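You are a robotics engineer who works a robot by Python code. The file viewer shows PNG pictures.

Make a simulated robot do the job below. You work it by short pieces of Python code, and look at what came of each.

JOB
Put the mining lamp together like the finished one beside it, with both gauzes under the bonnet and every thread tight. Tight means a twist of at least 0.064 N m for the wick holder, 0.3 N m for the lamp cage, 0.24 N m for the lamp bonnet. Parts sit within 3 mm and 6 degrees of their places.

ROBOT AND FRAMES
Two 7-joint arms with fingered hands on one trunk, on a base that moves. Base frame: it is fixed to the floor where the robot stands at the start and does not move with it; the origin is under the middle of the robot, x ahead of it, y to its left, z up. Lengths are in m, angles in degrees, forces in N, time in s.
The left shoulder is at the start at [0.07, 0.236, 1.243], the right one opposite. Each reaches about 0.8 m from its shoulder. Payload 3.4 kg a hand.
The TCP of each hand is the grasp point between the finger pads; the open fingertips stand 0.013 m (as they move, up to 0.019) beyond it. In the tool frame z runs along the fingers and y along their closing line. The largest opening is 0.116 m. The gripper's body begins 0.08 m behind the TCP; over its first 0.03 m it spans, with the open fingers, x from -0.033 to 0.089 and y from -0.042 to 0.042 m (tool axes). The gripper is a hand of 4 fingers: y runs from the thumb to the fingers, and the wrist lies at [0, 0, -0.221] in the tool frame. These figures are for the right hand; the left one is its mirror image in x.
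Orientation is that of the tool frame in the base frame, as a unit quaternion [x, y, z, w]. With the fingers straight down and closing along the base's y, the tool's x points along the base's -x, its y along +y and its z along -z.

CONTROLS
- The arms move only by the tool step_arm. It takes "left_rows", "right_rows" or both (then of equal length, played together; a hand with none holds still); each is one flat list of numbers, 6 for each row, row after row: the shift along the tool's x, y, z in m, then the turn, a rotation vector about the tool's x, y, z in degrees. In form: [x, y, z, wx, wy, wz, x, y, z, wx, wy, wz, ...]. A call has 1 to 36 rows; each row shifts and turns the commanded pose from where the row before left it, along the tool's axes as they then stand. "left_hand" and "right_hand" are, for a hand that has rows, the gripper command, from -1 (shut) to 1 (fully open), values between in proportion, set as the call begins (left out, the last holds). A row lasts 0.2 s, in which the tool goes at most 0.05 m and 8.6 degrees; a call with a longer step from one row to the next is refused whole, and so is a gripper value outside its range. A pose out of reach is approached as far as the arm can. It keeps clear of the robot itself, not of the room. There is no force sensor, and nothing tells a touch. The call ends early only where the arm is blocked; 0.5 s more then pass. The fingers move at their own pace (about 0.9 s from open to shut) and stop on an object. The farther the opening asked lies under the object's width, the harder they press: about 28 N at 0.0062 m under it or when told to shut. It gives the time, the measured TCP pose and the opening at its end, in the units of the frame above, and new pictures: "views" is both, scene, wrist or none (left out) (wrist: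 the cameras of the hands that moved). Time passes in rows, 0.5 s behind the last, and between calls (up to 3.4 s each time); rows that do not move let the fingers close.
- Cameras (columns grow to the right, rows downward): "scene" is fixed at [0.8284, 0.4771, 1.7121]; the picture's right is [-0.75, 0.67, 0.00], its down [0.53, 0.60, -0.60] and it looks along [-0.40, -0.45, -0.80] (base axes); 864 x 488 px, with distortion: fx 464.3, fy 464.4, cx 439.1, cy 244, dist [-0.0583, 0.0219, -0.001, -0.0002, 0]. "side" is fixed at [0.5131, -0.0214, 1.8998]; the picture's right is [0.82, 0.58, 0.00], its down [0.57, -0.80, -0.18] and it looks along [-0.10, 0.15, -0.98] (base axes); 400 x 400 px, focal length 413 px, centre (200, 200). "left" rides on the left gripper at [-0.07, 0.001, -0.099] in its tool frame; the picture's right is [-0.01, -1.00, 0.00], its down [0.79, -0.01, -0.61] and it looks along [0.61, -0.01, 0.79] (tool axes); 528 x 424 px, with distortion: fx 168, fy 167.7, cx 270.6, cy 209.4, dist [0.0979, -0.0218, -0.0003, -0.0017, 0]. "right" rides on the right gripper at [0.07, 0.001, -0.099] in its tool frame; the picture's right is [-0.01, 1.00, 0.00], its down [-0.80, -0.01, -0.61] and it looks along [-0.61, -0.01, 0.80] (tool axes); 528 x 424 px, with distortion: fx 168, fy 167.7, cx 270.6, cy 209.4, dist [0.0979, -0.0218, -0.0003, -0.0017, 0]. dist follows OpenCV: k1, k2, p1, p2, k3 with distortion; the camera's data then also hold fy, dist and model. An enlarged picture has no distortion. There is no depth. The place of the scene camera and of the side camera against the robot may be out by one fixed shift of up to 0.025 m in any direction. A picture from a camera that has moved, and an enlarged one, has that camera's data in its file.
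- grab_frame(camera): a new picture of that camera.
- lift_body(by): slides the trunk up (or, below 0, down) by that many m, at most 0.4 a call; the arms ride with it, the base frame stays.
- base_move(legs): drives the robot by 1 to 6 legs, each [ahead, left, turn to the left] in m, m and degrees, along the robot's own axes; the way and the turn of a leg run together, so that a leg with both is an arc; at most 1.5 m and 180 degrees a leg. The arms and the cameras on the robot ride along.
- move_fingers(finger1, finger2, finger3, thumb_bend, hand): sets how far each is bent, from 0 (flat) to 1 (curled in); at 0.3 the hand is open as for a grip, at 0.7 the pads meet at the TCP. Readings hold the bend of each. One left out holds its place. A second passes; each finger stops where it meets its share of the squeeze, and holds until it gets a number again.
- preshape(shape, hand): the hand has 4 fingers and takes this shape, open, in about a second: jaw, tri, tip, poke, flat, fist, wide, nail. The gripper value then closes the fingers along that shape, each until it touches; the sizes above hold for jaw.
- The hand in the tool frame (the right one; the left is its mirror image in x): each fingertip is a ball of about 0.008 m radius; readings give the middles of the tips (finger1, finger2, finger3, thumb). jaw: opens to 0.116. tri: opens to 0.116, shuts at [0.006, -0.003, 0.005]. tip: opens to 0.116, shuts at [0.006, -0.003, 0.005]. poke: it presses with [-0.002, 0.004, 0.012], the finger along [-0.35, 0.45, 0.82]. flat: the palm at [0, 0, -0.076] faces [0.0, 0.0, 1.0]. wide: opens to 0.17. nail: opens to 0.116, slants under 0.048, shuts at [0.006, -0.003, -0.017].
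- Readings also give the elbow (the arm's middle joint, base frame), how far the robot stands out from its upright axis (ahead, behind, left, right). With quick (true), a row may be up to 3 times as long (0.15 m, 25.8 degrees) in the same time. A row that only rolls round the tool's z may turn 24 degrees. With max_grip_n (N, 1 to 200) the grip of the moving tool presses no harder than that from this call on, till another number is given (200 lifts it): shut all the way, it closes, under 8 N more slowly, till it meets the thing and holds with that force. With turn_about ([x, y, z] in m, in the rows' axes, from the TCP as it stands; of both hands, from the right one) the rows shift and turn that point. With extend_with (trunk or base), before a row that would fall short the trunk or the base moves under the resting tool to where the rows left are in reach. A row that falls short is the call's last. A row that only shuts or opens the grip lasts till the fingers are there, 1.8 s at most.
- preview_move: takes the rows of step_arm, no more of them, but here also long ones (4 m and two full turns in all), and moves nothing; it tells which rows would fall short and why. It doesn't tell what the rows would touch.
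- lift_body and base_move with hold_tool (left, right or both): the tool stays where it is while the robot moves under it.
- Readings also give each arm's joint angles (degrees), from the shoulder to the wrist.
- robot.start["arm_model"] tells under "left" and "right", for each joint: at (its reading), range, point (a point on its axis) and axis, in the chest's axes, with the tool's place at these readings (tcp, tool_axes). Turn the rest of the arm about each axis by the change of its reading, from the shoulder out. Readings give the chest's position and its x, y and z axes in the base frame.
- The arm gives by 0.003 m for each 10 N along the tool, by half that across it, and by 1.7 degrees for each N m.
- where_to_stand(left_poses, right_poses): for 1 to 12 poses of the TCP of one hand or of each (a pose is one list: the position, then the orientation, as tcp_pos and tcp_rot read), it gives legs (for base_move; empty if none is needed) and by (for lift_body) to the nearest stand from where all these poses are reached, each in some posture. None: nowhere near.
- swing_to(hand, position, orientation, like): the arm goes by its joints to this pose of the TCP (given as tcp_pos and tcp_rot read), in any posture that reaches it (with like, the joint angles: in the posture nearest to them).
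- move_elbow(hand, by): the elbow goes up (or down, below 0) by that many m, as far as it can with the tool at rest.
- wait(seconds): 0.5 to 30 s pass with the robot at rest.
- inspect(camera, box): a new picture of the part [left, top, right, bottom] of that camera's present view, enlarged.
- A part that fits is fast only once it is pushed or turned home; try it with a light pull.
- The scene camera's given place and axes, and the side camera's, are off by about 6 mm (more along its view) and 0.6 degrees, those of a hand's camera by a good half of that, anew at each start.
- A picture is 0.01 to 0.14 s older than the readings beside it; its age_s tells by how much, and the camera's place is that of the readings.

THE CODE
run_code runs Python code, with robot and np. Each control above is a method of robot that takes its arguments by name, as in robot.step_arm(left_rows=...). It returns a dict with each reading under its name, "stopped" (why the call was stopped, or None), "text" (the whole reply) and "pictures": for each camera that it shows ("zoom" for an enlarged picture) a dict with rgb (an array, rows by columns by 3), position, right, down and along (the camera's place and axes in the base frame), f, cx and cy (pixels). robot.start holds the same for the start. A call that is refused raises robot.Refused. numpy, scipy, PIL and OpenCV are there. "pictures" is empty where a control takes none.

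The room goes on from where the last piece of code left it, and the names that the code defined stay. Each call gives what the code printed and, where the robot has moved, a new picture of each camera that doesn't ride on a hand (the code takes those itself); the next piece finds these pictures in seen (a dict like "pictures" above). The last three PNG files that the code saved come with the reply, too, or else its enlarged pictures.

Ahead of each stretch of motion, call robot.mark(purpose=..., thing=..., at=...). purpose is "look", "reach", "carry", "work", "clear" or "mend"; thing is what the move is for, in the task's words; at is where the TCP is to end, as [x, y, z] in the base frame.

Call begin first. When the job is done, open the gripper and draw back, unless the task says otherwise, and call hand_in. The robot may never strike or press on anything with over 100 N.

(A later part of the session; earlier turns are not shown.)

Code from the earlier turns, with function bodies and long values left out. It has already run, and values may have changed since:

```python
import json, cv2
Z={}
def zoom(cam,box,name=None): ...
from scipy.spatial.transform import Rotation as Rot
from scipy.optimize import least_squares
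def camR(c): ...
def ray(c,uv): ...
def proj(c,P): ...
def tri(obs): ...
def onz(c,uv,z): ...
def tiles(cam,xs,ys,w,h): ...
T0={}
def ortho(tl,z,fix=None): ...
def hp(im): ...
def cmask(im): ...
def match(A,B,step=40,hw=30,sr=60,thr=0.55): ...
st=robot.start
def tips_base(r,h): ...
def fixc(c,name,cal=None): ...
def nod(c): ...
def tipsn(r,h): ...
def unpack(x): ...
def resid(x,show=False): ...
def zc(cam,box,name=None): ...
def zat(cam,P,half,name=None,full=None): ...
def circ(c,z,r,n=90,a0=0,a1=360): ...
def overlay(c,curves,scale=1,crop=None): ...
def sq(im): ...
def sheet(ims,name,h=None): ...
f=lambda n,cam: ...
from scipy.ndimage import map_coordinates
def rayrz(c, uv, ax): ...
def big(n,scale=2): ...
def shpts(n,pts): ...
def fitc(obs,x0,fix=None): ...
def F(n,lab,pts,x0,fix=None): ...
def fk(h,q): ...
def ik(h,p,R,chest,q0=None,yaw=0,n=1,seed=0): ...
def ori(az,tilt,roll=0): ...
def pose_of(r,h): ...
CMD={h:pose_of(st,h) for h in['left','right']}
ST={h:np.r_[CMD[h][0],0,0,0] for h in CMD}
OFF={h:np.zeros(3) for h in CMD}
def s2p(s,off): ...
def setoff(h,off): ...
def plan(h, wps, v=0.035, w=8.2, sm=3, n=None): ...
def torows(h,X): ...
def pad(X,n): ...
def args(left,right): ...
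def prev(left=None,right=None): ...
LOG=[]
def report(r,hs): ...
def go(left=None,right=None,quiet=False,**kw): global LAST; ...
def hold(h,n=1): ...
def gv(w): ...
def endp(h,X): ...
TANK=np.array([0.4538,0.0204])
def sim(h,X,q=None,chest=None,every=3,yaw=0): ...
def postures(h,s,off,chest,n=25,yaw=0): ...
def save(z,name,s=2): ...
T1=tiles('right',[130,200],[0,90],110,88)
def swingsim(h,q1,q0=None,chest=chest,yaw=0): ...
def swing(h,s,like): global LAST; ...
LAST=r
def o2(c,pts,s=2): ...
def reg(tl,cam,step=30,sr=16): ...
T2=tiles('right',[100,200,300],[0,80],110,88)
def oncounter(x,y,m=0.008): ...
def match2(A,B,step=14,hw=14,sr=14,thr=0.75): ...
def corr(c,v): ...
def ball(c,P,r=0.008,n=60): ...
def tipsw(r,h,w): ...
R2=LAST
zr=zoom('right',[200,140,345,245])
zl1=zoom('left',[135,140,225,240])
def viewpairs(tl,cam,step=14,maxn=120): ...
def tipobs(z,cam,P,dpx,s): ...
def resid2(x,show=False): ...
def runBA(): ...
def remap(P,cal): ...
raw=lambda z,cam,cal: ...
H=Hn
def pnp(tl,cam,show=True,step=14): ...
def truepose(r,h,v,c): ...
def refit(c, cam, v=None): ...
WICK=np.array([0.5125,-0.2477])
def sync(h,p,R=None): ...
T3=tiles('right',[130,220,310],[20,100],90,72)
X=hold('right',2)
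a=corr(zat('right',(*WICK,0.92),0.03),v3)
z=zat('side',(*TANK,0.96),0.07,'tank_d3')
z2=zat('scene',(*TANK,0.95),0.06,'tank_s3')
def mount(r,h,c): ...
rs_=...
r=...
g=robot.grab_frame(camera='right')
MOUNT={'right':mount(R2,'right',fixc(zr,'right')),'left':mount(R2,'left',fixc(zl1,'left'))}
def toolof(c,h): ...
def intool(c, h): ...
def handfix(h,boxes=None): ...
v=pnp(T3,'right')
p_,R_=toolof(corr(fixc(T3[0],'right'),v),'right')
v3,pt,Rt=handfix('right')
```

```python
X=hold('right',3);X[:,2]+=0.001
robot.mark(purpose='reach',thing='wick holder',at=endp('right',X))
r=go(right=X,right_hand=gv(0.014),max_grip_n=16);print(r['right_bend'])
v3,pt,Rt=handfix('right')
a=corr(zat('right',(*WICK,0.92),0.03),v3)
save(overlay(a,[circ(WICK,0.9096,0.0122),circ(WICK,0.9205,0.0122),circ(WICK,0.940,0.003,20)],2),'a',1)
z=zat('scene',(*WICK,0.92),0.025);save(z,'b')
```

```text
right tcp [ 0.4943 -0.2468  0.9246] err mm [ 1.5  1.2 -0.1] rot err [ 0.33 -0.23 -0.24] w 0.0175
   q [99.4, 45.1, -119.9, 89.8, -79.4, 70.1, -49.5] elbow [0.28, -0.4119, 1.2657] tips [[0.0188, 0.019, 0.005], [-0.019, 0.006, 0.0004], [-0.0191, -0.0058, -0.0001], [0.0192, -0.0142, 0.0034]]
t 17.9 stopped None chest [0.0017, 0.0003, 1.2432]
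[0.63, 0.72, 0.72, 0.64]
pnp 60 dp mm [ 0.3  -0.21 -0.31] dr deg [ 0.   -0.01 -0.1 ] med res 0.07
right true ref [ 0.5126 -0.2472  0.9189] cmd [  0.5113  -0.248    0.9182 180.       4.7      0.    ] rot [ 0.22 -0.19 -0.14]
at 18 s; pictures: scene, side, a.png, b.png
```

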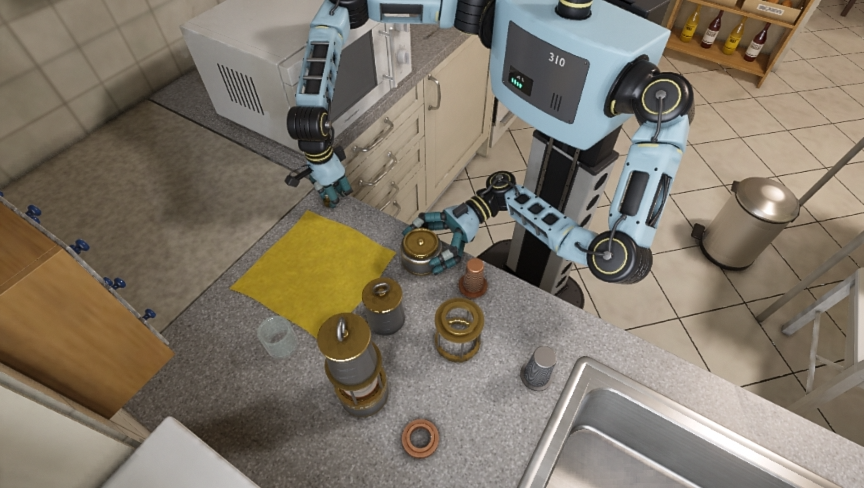

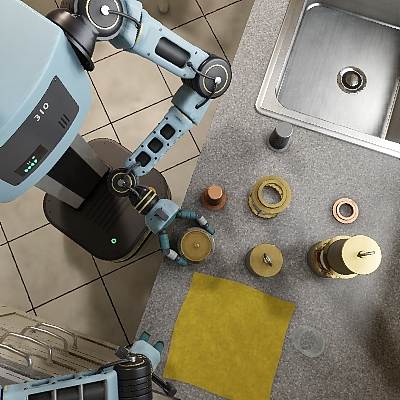

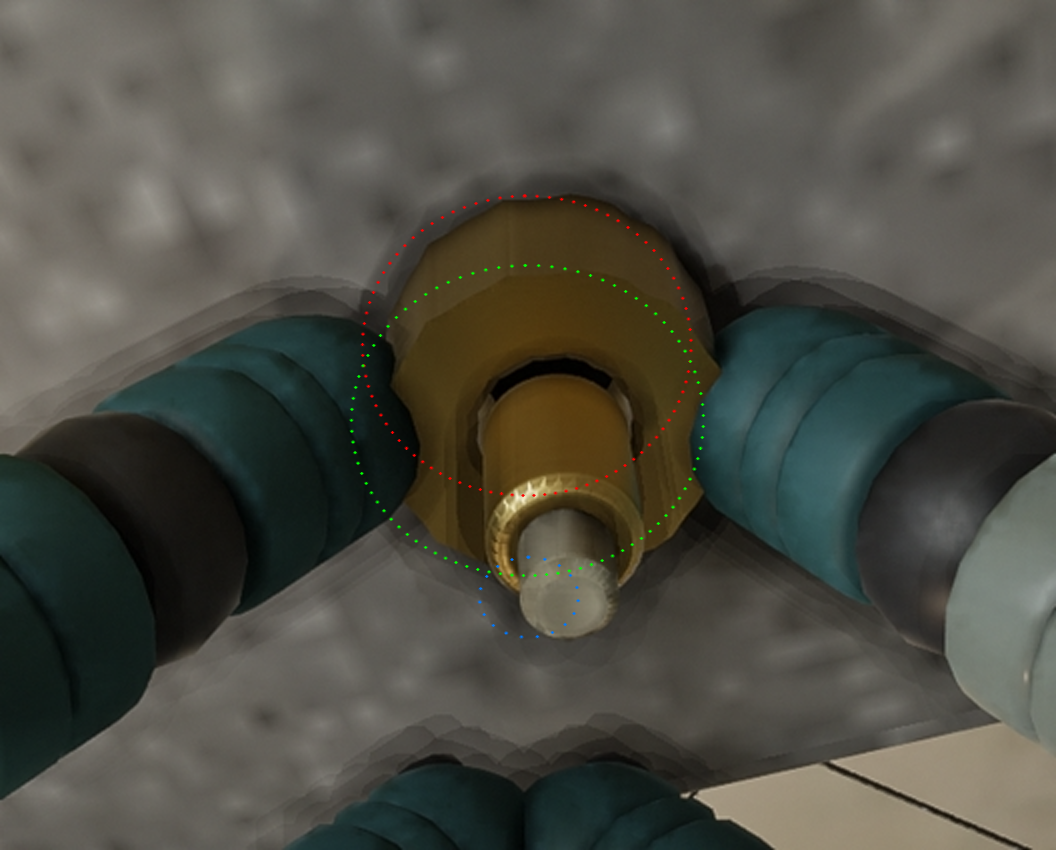

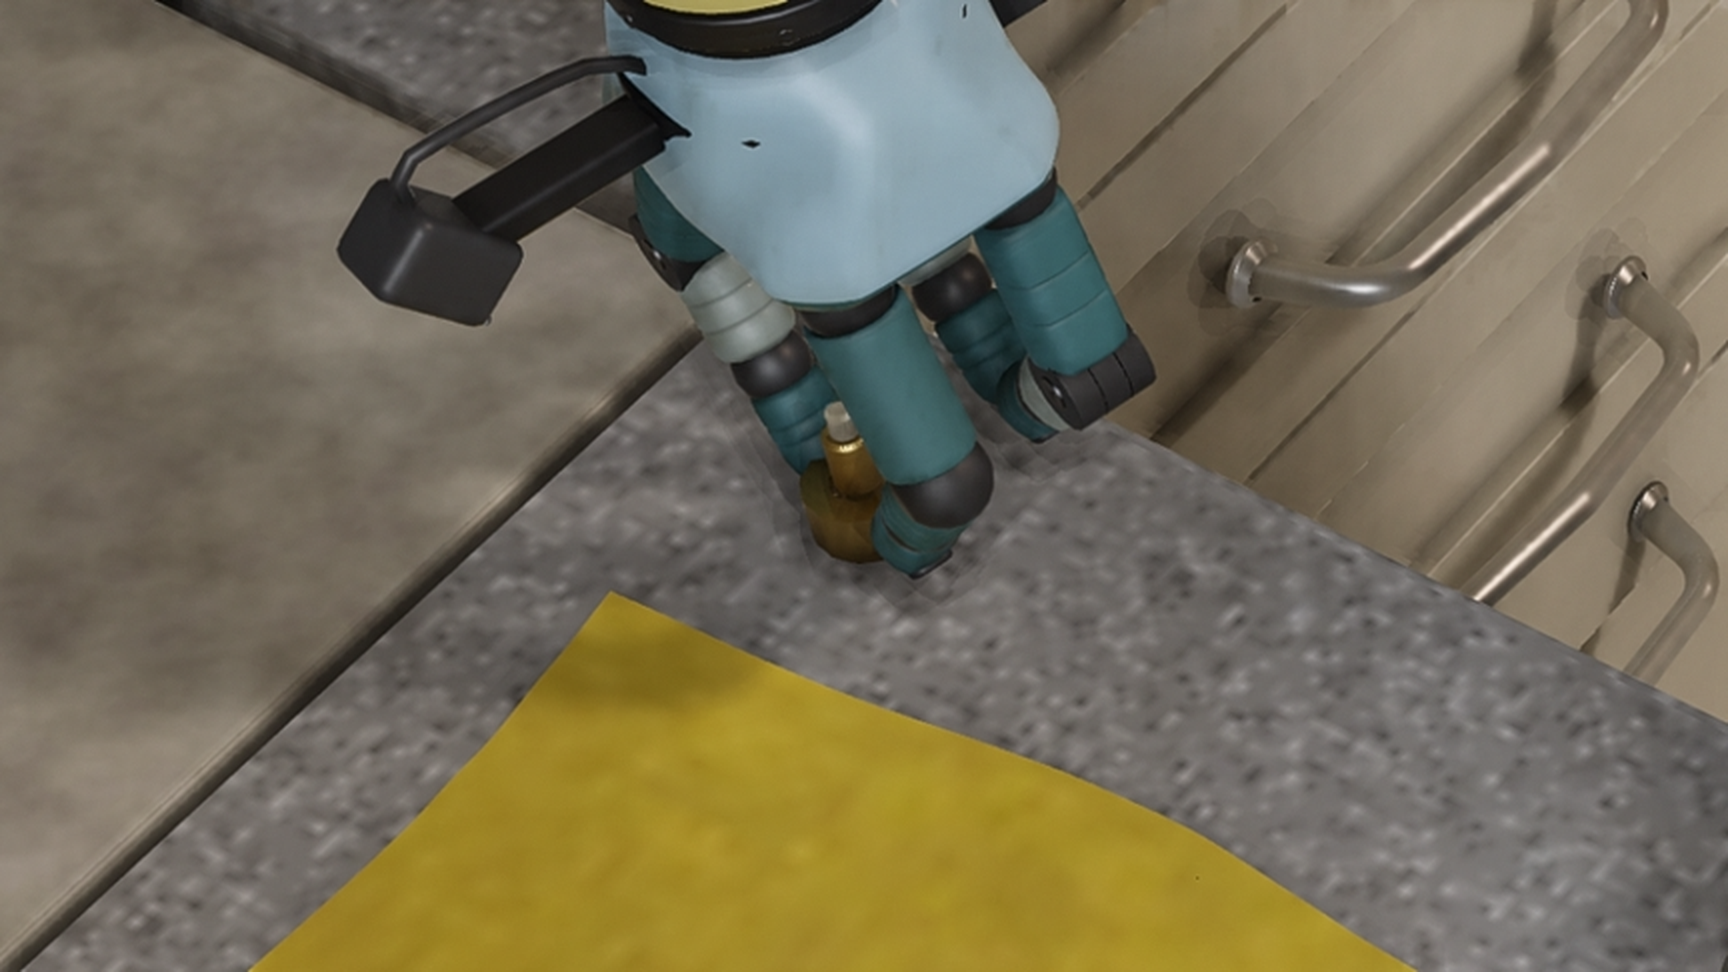

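```python
X=plan('right',[ST['right']+[0,0,0.025,0,0,0]],v=0.008,sm=2)
robot.mark(purpose='carry',thing='wick holder',at=[0.44,0.03,1.0])
r=go(right=X);print(r['right_bend'])
def wickzoom(name='wk'):
    z=zoom('right',[228,128,316,199]);Z[name]=z;return z
z=wickzoom();save(z,'a')
z=zat('scene',ST['right'][:3],0.025,'wk_s');save(z,'b')
```

```text
right tcp [ 0.4944 -0.2456  0.9479] err mm [ 1.6  2.4 -1.8] rot err [ 0.57 -0.11 -0.14] w 0.0171
   q [101.8, 46.2, -118.7, 91.2, -78.3, 73.0, -49.5] elbow [0.2754, -0.4185, 1.2699] tips [[0.0188, 0.019, 0.005], [-0.019, 0.0061, 0.0012], [-0.0192, -0.0062, 0.0009], [0.0189, -0.0148, 0.0035]]
t 19.3 stopped None chest [0.0021, 0.0004, 1.2432]
[0.63, 0.72, 0.72, 0.64]
at 19 s; pictures: scene, side, a.png, b.png
```

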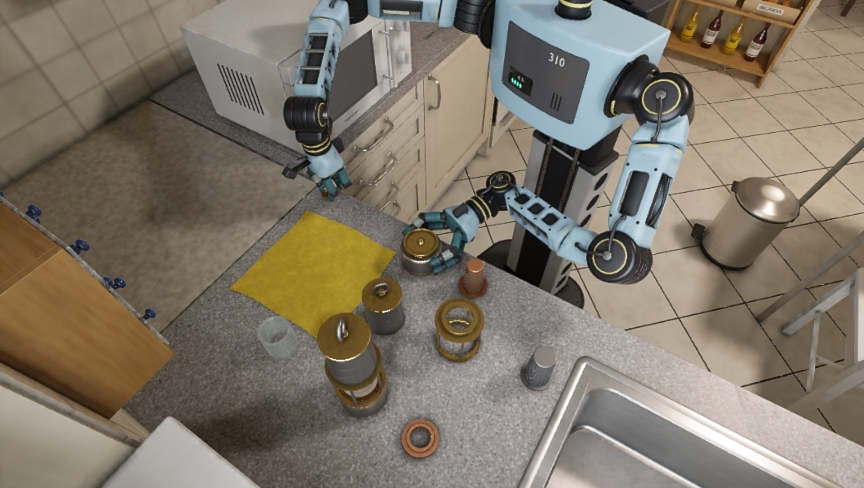

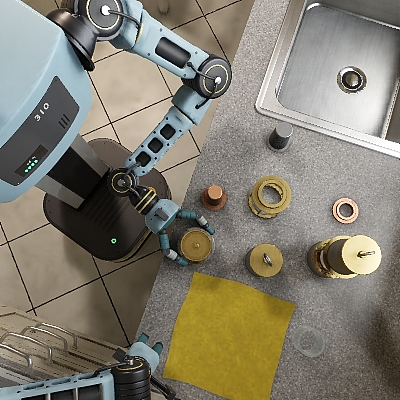

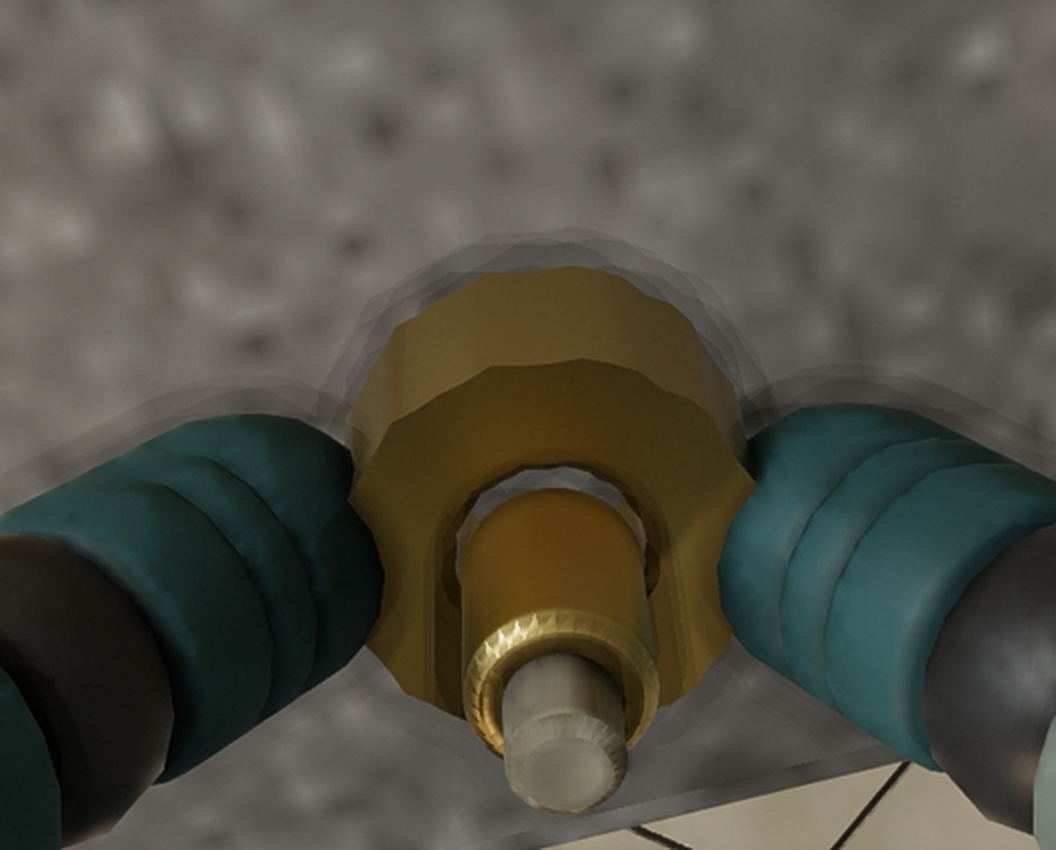

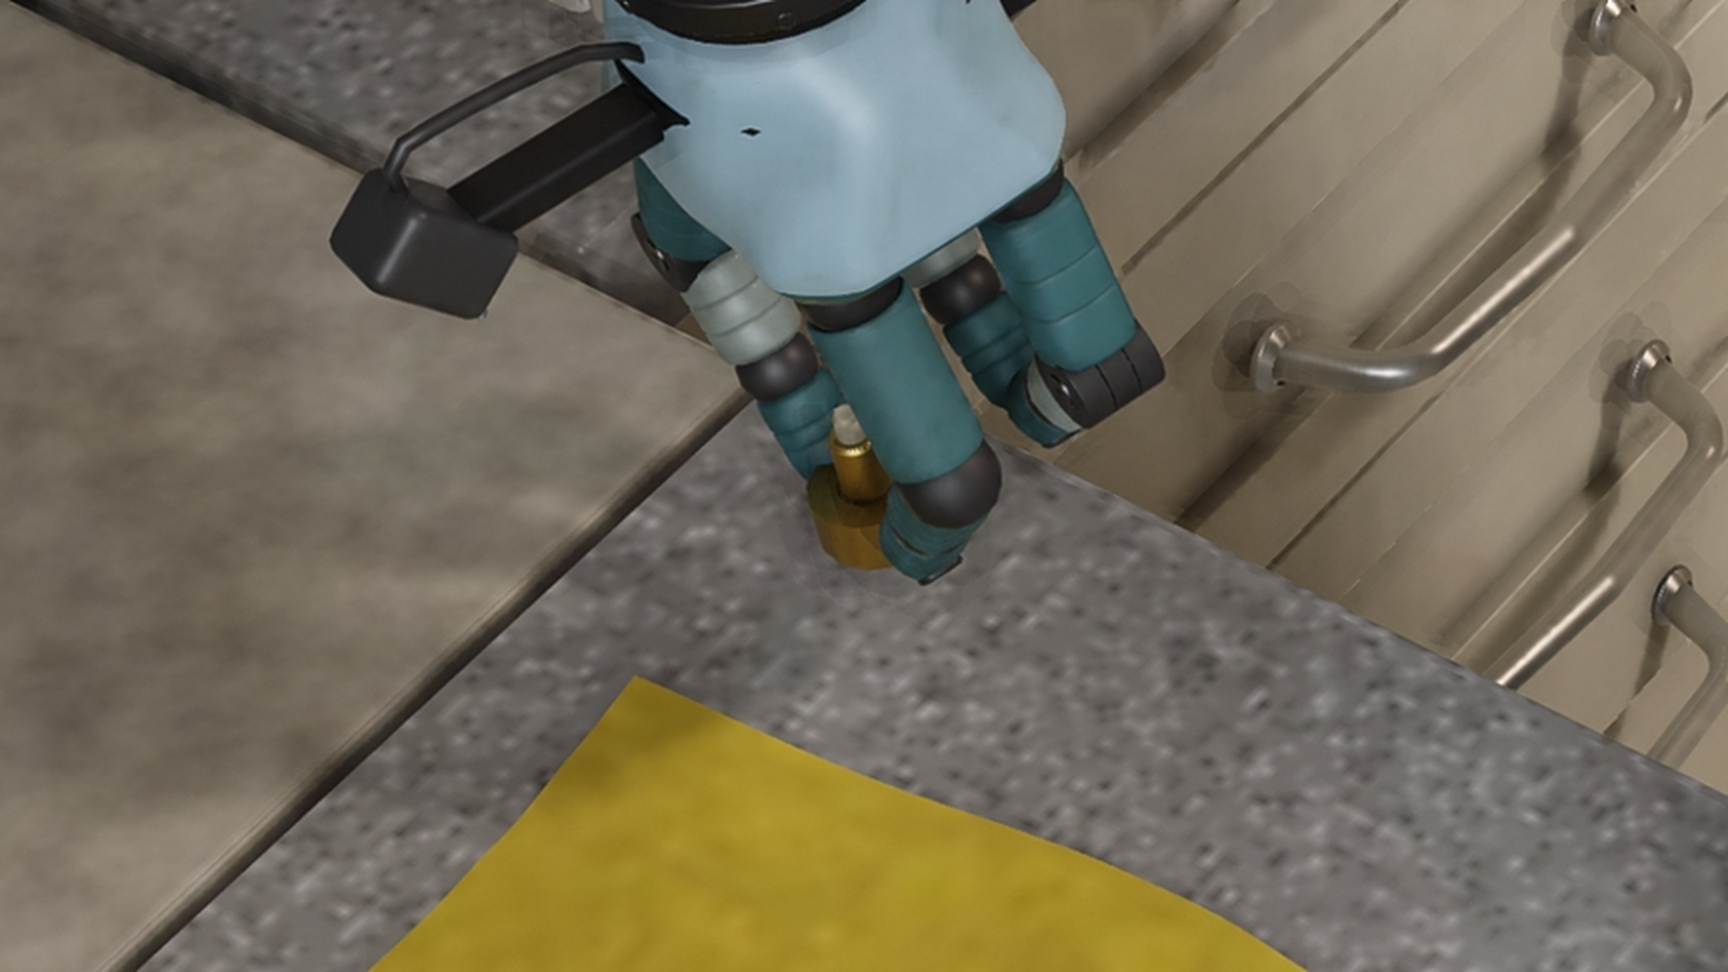

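```python
def axis_of(t): 
    a=np.array([t[0],t[1],0.]);a[2]=np.sqrt(max(1e-9,1-a@a));return a
def fitpart(obs,p0,R0_=np.eye(3),t0=(0,0),wt=0.05,wz=None):
    # obs: (camera, uv, height along the axis, radius); frame R0_ has z along the nominal up axis
    def rs(x):
        p=x[:3];n=R0_@axis_of(x[3:5]);o=[]
        for c,uv,h,r in obs:
            d=ray(c,uv)[0];q=p+h*n
            if r==0: o+=list(np.cross(q-c['position'],d)*1e3)
            else:
                t=((q-c['position'])@n)/(d@n);e=c['position']+t*d-q;L=np.linalg.norm(e);m=e/L
                o.append((L-r)*1e3*np.linalg.norm(np.cross(np.cross(n,m),np.cross(d,np.cross(n,m))))*0+ (L-r)*1e3*abs(np.dot(m,(lambda k:k/np.linalg.norm(k))(np.cross(d,np.cross(n,m))))))
        o+=list((x[3:5]-t0)*wt/0.01)
        if wz: o.append((p-p0)@R0_[:,2]*1e3*wz)
        return np.array(o)
    s=least_squares(rs,np.r_[p0,t0],x_scale=1e-3)
    return s.x[:3],R0_@axis_of(s.x[3:5]),float(np.abs(s.fun).max())
def ob(c,pts,h,r,s=2): return [(c,uv,h,r) for c,uv in o2(c,pts,s)]
c=intool(Z['wk'],'right')
Rup=np.diag([1,-1,-1.])
obs=ob(c,[(497,366),(578,359),(636,370),(697,404),(756,485),(349,497),(392,420),(407,693),(700,685)],0.0109,0.0121)+ob(c,[(500,272),(573,266),(628,281),(688,320),(396,326)],0,0.0121)+ob(c,[(567,762)],0.0304,0)
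p,n,e=fitpart(obs,np.array([0.019,0.002,0.015]),Rup,t0=(-0.082,0),wt=0.02);print(p,n,e,np.degrees(np.arcsin(n[:2])))
WP,WN=p,n
```

```text
[0.0199 0.002  0.0137] [-0.0822  0.0191 -0.9964] 0.25912519257892797 [-4.7137  1.0933]
at 19 s; pictures: none, as the robot has not moved
```

```python
p_,R_=toolof(fixc(Z['wk'],'right'),'right');pr,Rr_=pose_of(LAST,'right')
setoff('right',WP);sync('right',(p_+pr)/2)
X=plan('right',[[0.50,-0.13,1.02,245,4.7,0],[0.458,0.008,1.015,310,4.7,0],([*TANK,0.990,320,4.7,0],0.012)],v=0.03)
prev(None,X);sim('right',X)
```

```text
21 rows: every row is in reach
right fingertips at the last pose, as now bent (base frame): [[0.466, 0.031, 1.001], [0.486, -0.003, 1.007], [0.478, -0.012, 1.007], [0.444, 0.005, 1.001]]
0 0.0 [ 102.   45. -119.   91.  -78.   74.  -52.] elb [ 0.279 -0.412  1.273] wr [ 0.511 -0.241  1.173]
3 0.0 [ 104.   42. -116.   93.  -78.   77.  -67.] elb [ 0.288 -0.399  1.285] wr [ 0.506 -0.203  1.201]
6 0.0 [ 106.   37. -113.   93.  -77.   81.  -85.] elb [ 0.298 -0.379  1.297] wr [ 0.501 -0.161  1.232]
9 0.0 [ 107.   31. -110.   93.  -77.   84. -103.] elb [ 0.31  -0.355  1.306] wr [ 0.494 -0.117  1.255]
12 0.0 [ 105.   25. -107.   92.  -79.   84. -120.] elb [ 0.323 -0.326  1.302] wr [ 0.479 -0.068  1.254]
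15 0.0 [ 103.   17. -104.   89.  -81.   83. -138.] elb [ 0.334 -0.291  1.297] wr [ 0.464 -0.019  1.252]
18 0.0 [ 100.   12. -104.   87.  -83.   81. -152.] elb [ 0.339 -0.265  1.287] wr [0.454 0.013 1.236]
20 0.0 [  99.   11. -104.   86.  -84.   80. -156.] elb [ 0.341 -0.26   1.282] wr [0.453 0.017 1.226]
at 19 s; pictures: scene, side
```

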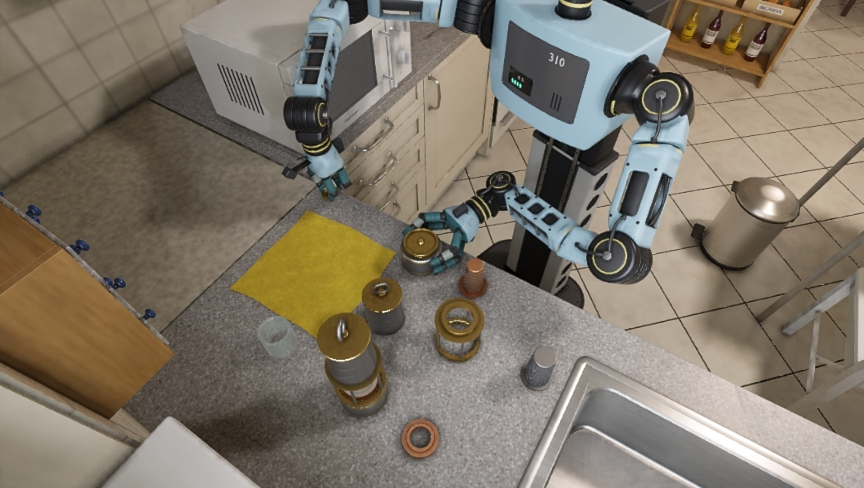

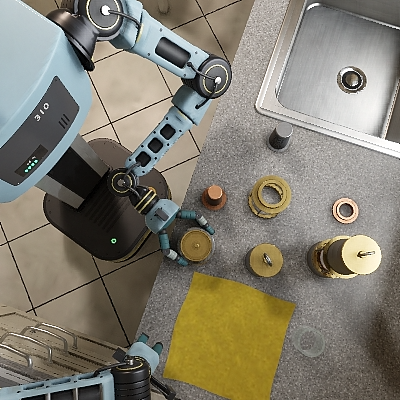

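```python
robot.mark(purpose='carry',thing='wick holder',at=endp('right',X))
r=go(right=X)
zf=zoom('right',[195,95,345,215]);Z['wk2']=zf;c=fixc(zf,'right')
p_,R_=toolof(c,'right');print('by camera place',p_+R_@WP)
save(overlay(c,[circ(TANK,0.972,0.0358),circ(TANK,0.972,0.0325),circ(TANK,0.977,0.0048,20)],2.5),'a',1)
z=zat('scene',(*TANK,0.985),0.04,'wk_s');b=p_+R_@WP
save(overlay(z,[circ(TANK,0.977,0.0048,20),circ(b,b[2],0.0121,40)],2),'b',1)
```

```text
right tcp [0.4684 0.0047 1.0061] err mm [ 1.5 -1.1  0.8] rot err [ 0.32  0.19 -0.02] w 0.0171
   q [101.0, 11.3, -105.2, 87.5, -82.7, 79.3, -155.5] elbow [0.3412, -0.2613, 1.2898] tips [[0.0188, 0.019, 0.005], [-0.019, 0.0061, 0.0012], [-0.0192, -0.0062, 0.0009], [0.0189, -0.0148, 0.0035]]
t 24.7 stopped None chest [0.0022, -0.0002, 1.2416]
by camera place [0.4543 0.0177 0.9905]
at 25 s; pictures: scene, side, a.png, b.png
```

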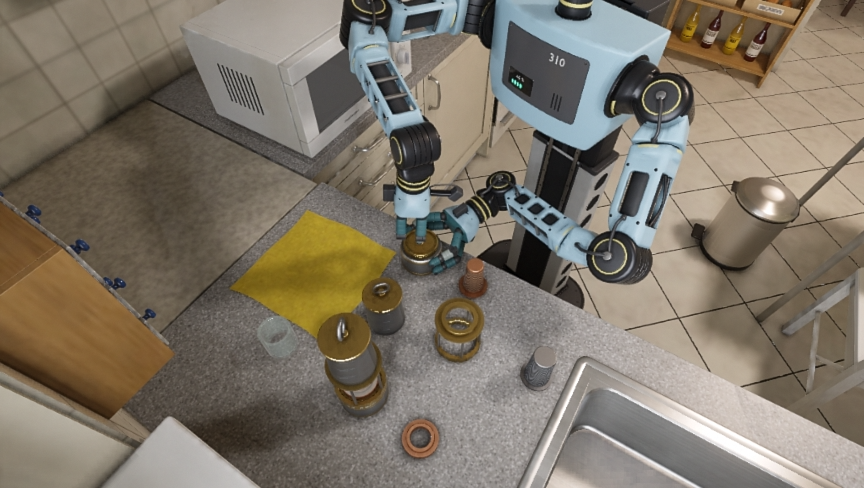

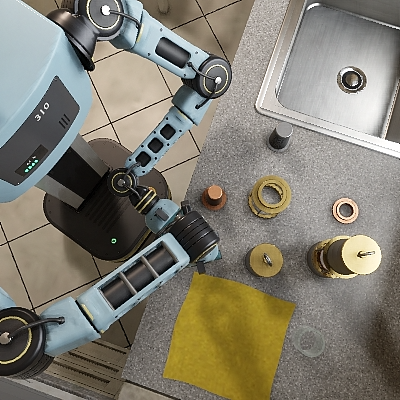

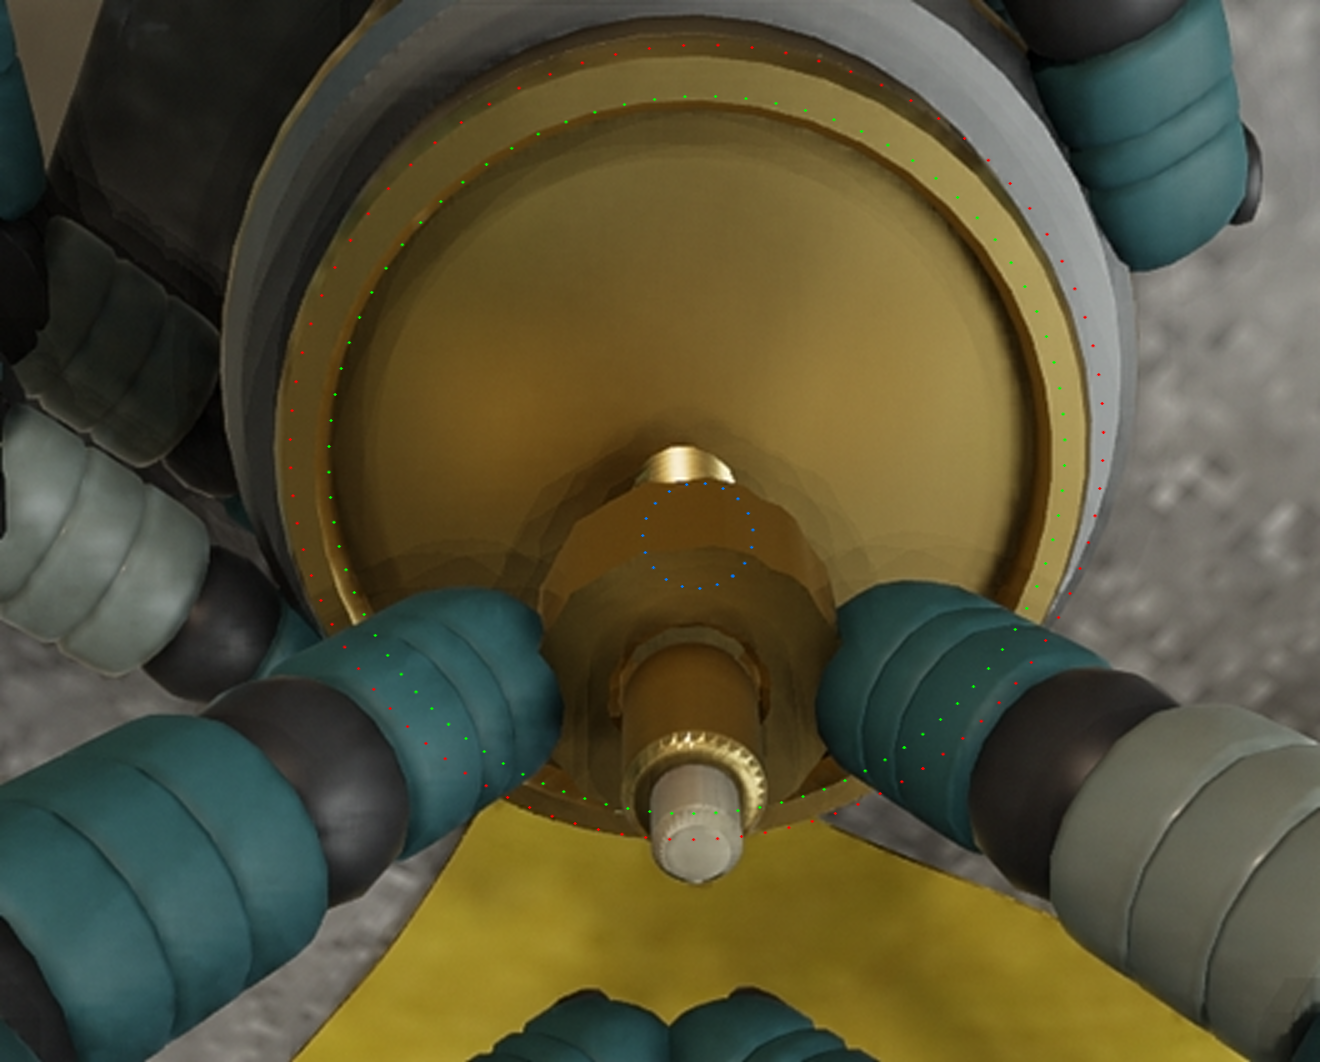

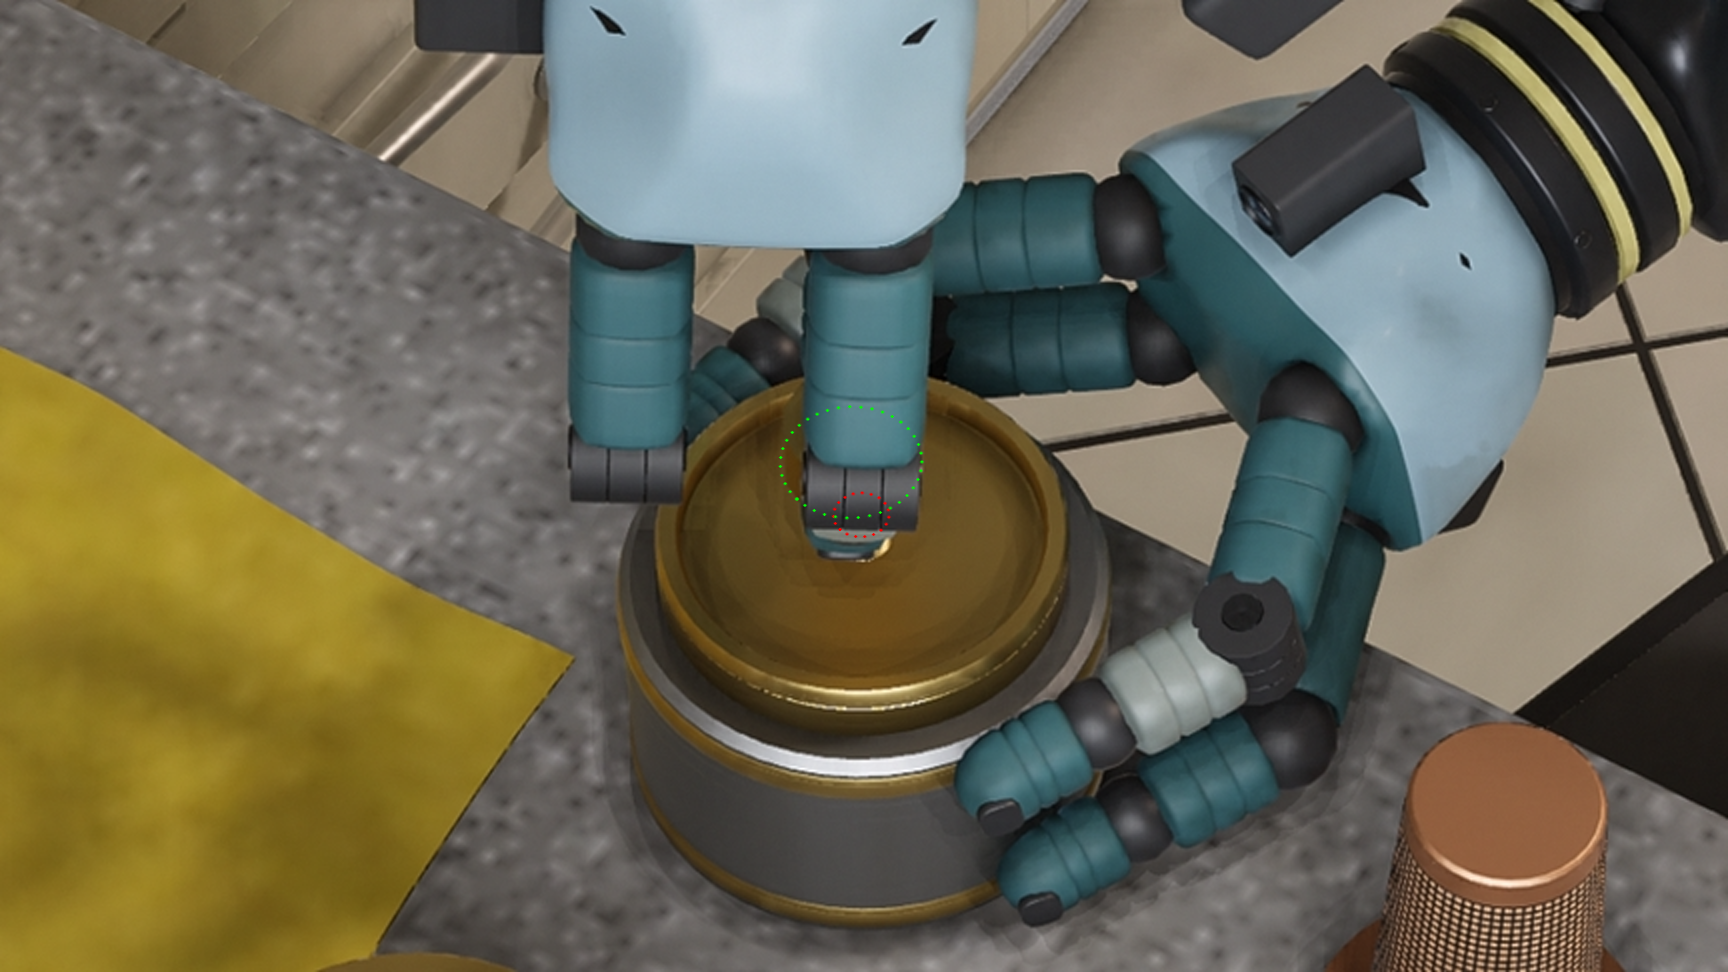

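```python
def snap(c,P,Nrm,win,sign,smooth=1.0,chan=None):
    # for 3D curve points P with outward unit normals Nrm: find the strongest edge within win (m) along the normal
    g=c['rgb'].astype(np.float32);g=cv2.GaussianBlur(g,(0,0),smooth)
    g=g@np.array(chan if chan is not None else [.33,.34,.33],np.float32)
    ts=np.linspace(-win,win,41);out=[];Hh,Ww=g.shape
    for p,n in zip(P,Nrm):
        uv=proj(c,p+np.outer(ts,n))
        if uv.min()<2 or uv[:,0].max()>Ww-3 or uv[:,1].max()>Hh-3: continue
        pr=map_coordinates(g,[uv[:,1],uv[:,0]],order=1);d=np.gradient(pr);d=np.abs(d) if sign==0 else d*sign
        k=int(np.argmax(d))
        if k in(0,40):continue
        o=0.5*(d[k-1]-d[k+1])/(d[k-1]-2*d[k]+d[k+1]+1e-9)
        out.append((uv[k]+o*(uv[min(k+1,40)]-uv[k]),d[k]/np.linalg.norm(uv[k]-uv[k-1])))
    return out
def snapcirc(c,ctr,z,r,win,sign,arcs=((0,360),),step=5,thr=1.5,**kw):
    a=np.radians(np.concatenate([np.arange(a0,a1,step) for a0,a1 in arcs]));N=np.c_[np.cos(a),np.sin(a),0*a]
    return [(c,uv) for uv,s in snap(c,np.r_[ctr[:2],z]+r*N,N,win,sign,**kw) if s>thr]
def rfit(obs,x0,fix=None):
    x0=np.array(x0,float);free=[i for i in range(4) if not(fix and i in fix)]
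    def full(x):
        y=x0.copy();y[free]=x;return y
    def rs(x):
        y=full(x);return np.array([np.linalg.norm(onz(c,uv,y[2])[0,:2]-y[:2])-y[3] for c,uv in obs])*1e3
    s=least_squares(rs,x0[free],x_scale=1e-3,loss='cauchy',f_scale=0.15);return full(s.x),len(obs),round(float(np.mean(np.abs(s.fun)<0.25)),2)
c=fixc(Z['wk2'],'right')
print(fitc(o2(c,[(700,101),(314,450),(1052,440),(435,198),(950,213),(570,121),(830,127),(352,622),(1018,605)],2.5),[*TANK,0.972,0.033],fix=[2]))
o=snapcirc(c,TANK,0.972,0.0325,0.0025,+1,arcs=((20,260),));t=rfit(o,[*TANK,0.972,0.033],fix=[2]);print(t)
print(fitc(o2(c,[(683,446),(641,475),(734,478),(658,453),(712,454)],2.5),[*TANK,0.969,0.0048],fix=[2,3]))
# the holder, seen as before?
z=wickzoom('wk3');d=np.abs(z['rgb'].astype(int)-Z['wk']['rgb']).max(2)
ct=intool(z,'right');e1=np.cross(WN,[0,1,0]);e1/=np.linalg.norm(e1);e2=np.cross(WN,e1)
def ring(p,n,h,r,k=60):
    e1=np.cross(n,[0.1,1,0.05]);e1/=np.linalg.norm(e1);e2=np.cross(n,e1);a=np.linspace(0,2*np.pi,k)
    return p+h*n+r*(np.outer(np.cos(a),e1)+np.outer(np.sin(a),e2))
save(overlay(ct,[ring(WP,WN,0,0.0121),ring(WP,WN,0.0109,0.0121),ring(WP,WN,0.0304,0.002,15)],2),'a',1)
print('holder bottom',p_+R_@WP,'axis',R_@WN,'tank',t[0])
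```

```text
(array([0.4535, 0.0182, 0.972 , 0.0326]), 0.16)
(array([0.4534, 0.019 , 0.972 , 0.032 ]), 46, 0.78)
(array([0.4533, 0.0187, 0.969 , 0.0048]), 0.18)
holder bottom [0.4543 0.0177 0.9905] axis [0.0145 0.0074 0.9999] tank [0.4534 0.019  0.972  0.032 ]
at 25 s; pictures: a.png
```

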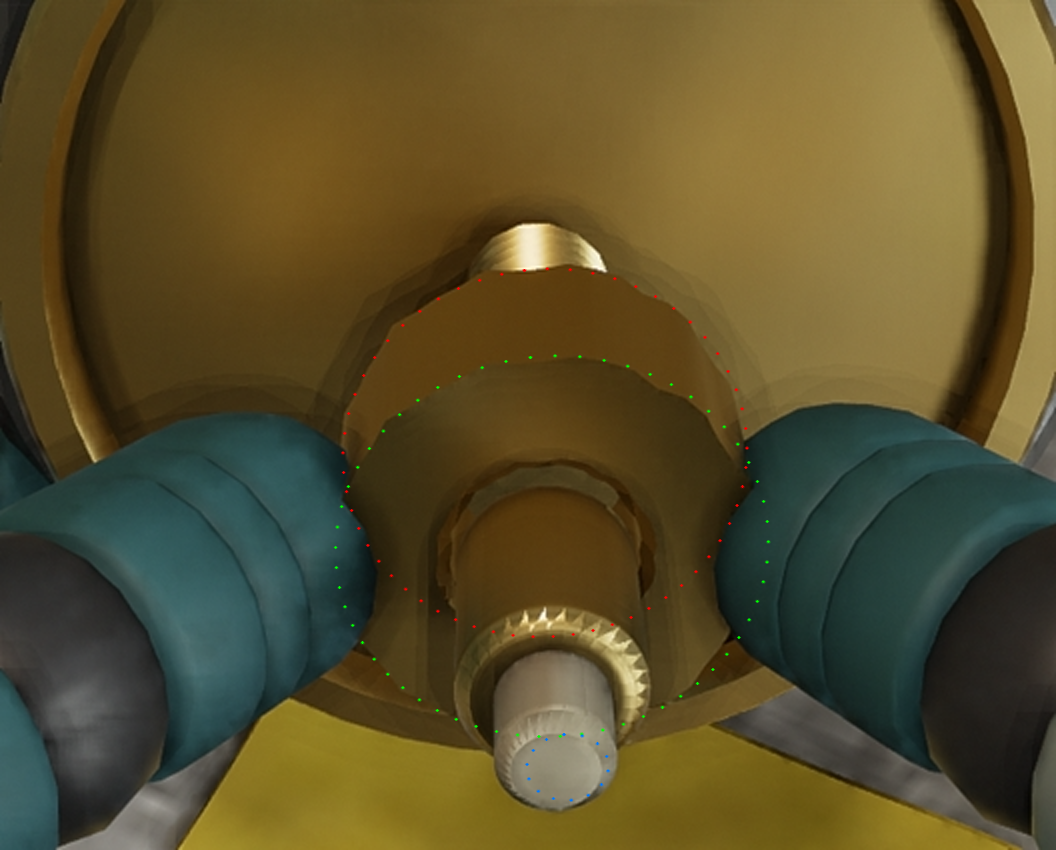

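```python
X=plan('right',[ST['right']+[-0.0008,0.0009,-0.0115,0,0,0]],v=0.005,sm=2)
robot.mark(purpose='carry',thing='wick holder',at=endp('right',X))
r=go(right=X)
def wickview():
    zf=zoom('right',[195,95,345,215]);c=fixc(zf,'right');p_,R_=toolof(c,'right');b=p_+R_@WP;n=R_@WN
    save(overlay(c,[circ(TANK,0.972,0.0326),ring(b,n,0,0.0121),ring(b,n,0.0109,0.0121),ring(b,n,0.0304,0.002,15)],2.5),'a',1)
    print('holder bottom',b);return c,b
c,b=wickview()
```

```text
right tcp [0.468  0.0058 0.9939] err mm [ 1.9 -0.9  0.1] rot err [ 0.21  0.23 -0.02] w 0.0171
   q [99.9, 11.0, -105.9, 87.4, -83.6, 78.4, -155.1] elbow [0.3414, -0.2608, 1.2813] tips [[0.0188, 0.019, 0.005], [-0.019, 0.0061, 0.0012], [-0.0192, -0.0062, 0.0009], [0.0189, -0.0148, 0.0035]]
t 25.9 stopped None chest [0.0022, -0.0001, 1.2416]
holder bottom [0.4533 0.0177 0.9792]
at 26 s; pictures: scene, side, a.png
```

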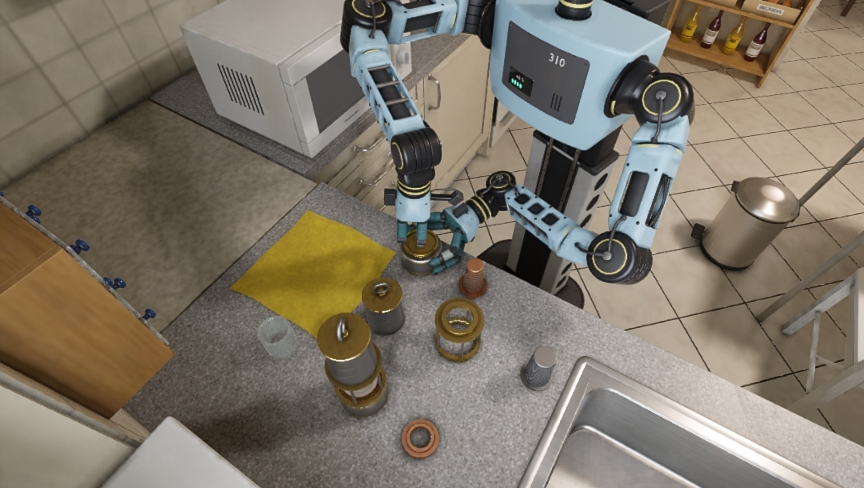

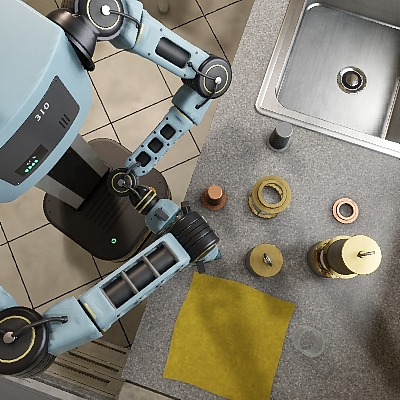

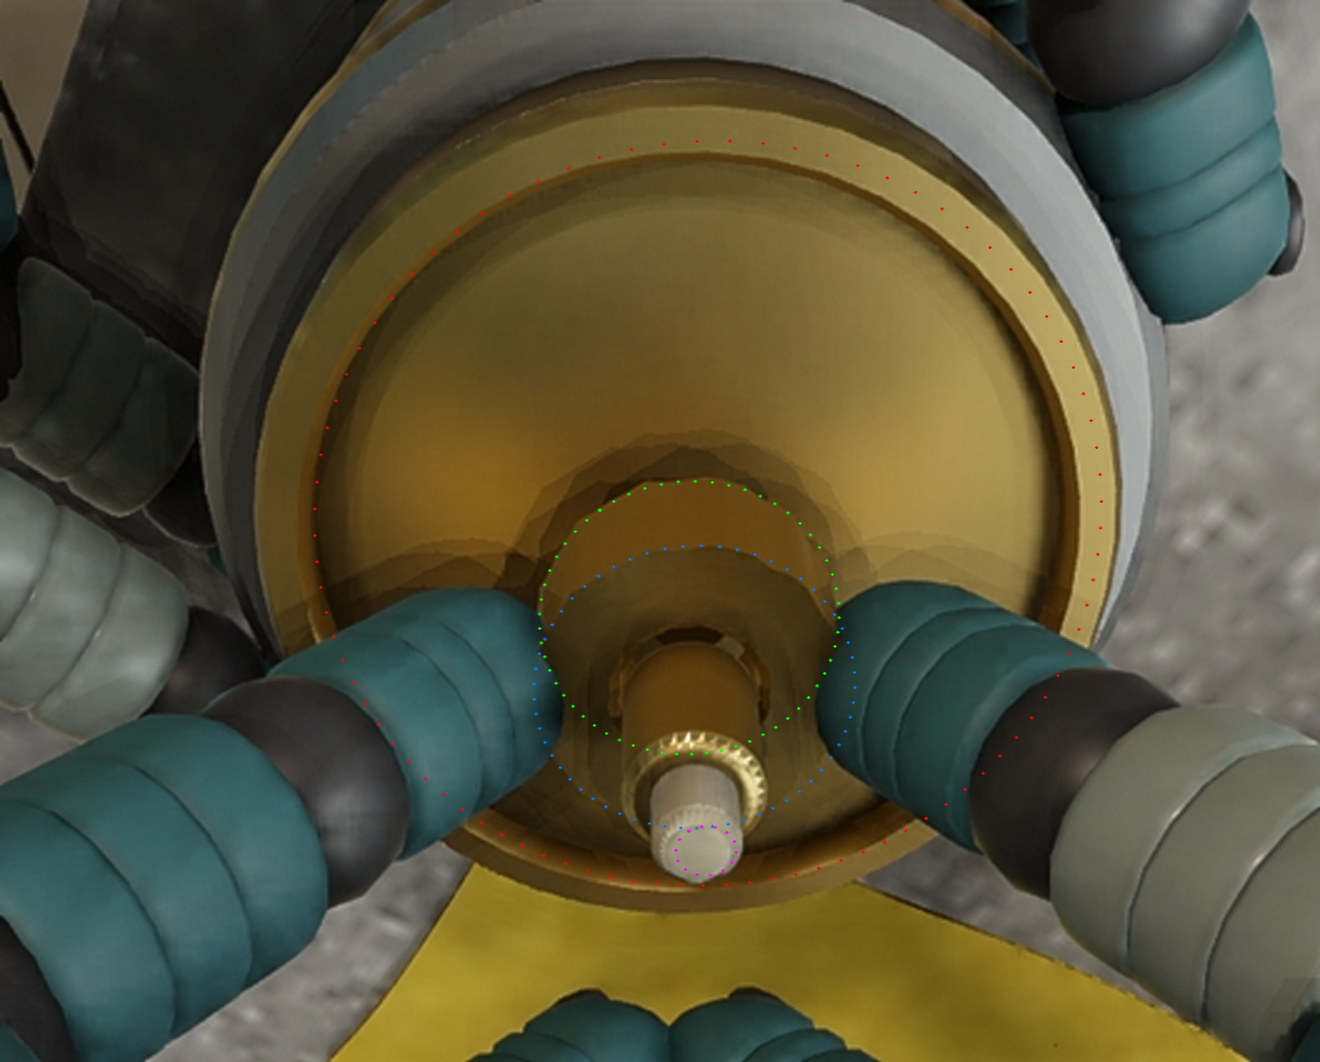

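```python
ti=fitc(o2(c,[(700,152),(297,510),(1080,500),(445,232),(960,245),(570,171),(830,173),(316,642),(1064,632),(690,892),(540,858),(840,860)],2.5),[*TANK,0.972,0.033],fix=[2]);print(ti)
to=fitc(o2(c,[(700,105),(256,510),(1117,500),(690,912),(1097,640),(280,650),(540,882),(840,886)],2.5),[*TANK,0.972,0.036],fix=[2]);print(to)
def ringscore(c,rings,x,arcs=None):
    g=c['_g'];tot=0
    for (dz,r,sg,w) in rings:
        a=np.radians(np.arange(0,360,2.));N=np.c_[np.cos(a),np.sin(a),0*a];P=np.r_[x[0],x[1],x[2]+dz]+r*N
        u1=proj(c,P+w*N);u0=proj(c,P-w*N)
        f=lambda u:map_coordinates(g,[u[:,1],u[:,0]],order=1,cval=np.nan)
        d=f(u1)-f(u0);d=np.abs(d) if sg==0 else d*sg
        tot+=np.nansum(np.clip(d,-0.05,0.25))
    return tot
from scipy.optimize import minimize
def ringfit(c,rings,x0,rng=0.003,freez=True,rz=0.003):
    c=dict(c);g=cv2.GaussianBlur(np.log(c['rgb'].astype(np.float32).mean(2)+8),(0,0),0.8);c['_g']=g
    best=None;x0=np.array(x0,float)
    wide=[(a,b,s,max(w,0.0005)) for a,b,s,w in rings]
    for dx in np.arange(-rng,rng+1e-9,0.0005):
        for dy in np.arange(-rng,rng+1e-9,0.0005):
            x=x0+[dx,dy,0];s=ringscore(c,wide,x)
            if best is None or s>best[0]:best=(s,x)
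    x=best[1]
    k=3 if freez else 2
    f=lambda y:-ringscore(c,rings,x+np.r_[y,np.zeros(3-k)]*1e-3)
    s=minimize(f,np.zeros(k),method='Nelder-Mead',options=dict(initial_simplex=np.vstack([np.zeros(k),np.eye(k)*0.4]),xatol=0.01))
    return x+np.r_[s.x,np.zeros(3-k)]*1e-3,-s.fun
RIM=[(0,ti[0][3],+1,0.00025),(0,to[0][3],-1,0.00025)]
print(ringfit(c,RIM,[*TANK,0.972]),ringfit(c,RIM,[*TANK,0.972],freez=False),b)
print(ringfit(fixc(Z['wk2'],'right'),RIM,[*TANK,0.972]))
```

```text
(array([0.4534, 0.018 , 0.972 , 0.0326]), 0.62)
(array([0.4532, 0.018 , 0.972 , 0.0356]), 0.81)
(array([0.4532, 0.0174, 0.9719]), np.float64(39.78950119018555)) (array([0.4532, 0.0174, 0.972 ]), np.float64(39.74057388305664)) [0.4533 0.0177 0.9792]
(array([0.4532, 0.018 , 0.9722]), np.float64(42.238677978515625))
at 26 s; pictures: none, as the robot has not moved
```

```python
X=plan('right',[ST['right']+[0,-0.0001,-0.006,0,0,0]],v=0.002,sm=2)
robot.mark(purpose='carry',thing='wick holder',at=endp('right',X))
r=go(right=X)
def wickmeas():
    c,b=wickview();x,s=ringfit(c,RIM,[*TANK,0.972]);print('rim',x,round(s,1),'ref minus tank mm',((b-x)*1e3+[0,0,3]).round(2),'(z over floor)');return c,b,x
wickmeas();
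```

```text
right tcp [0.4682 0.0062 0.9889] err mm [ 2.1 -0.4  1.1] rot err [ 0.32  0.19 -0.02] w 0.0171
   q [99.5, 10.8, -106.2, 87.4, -84.1, 77.8, -154.9] elbow [0.3413, -0.2578, 1.2798] tips [[0.0188, 0.019, 0.005], [-0.019, 0.0061, 0.0012], [-0.0192, -0.0062, 0.0009], [0.0189, -0.0148, 0.0035]]
t 27.1 stopped None chest [0.0025, -0.0001, 1.2416]
holder bottom [0.4525 0.0191 0.9745]
rim [0.4522 0.0183 0.9733] 38.5 ref minus tank mm [0.27 0.72 4.21] (z over floor)
at 27 s; pictures: scene, side, a.png
```

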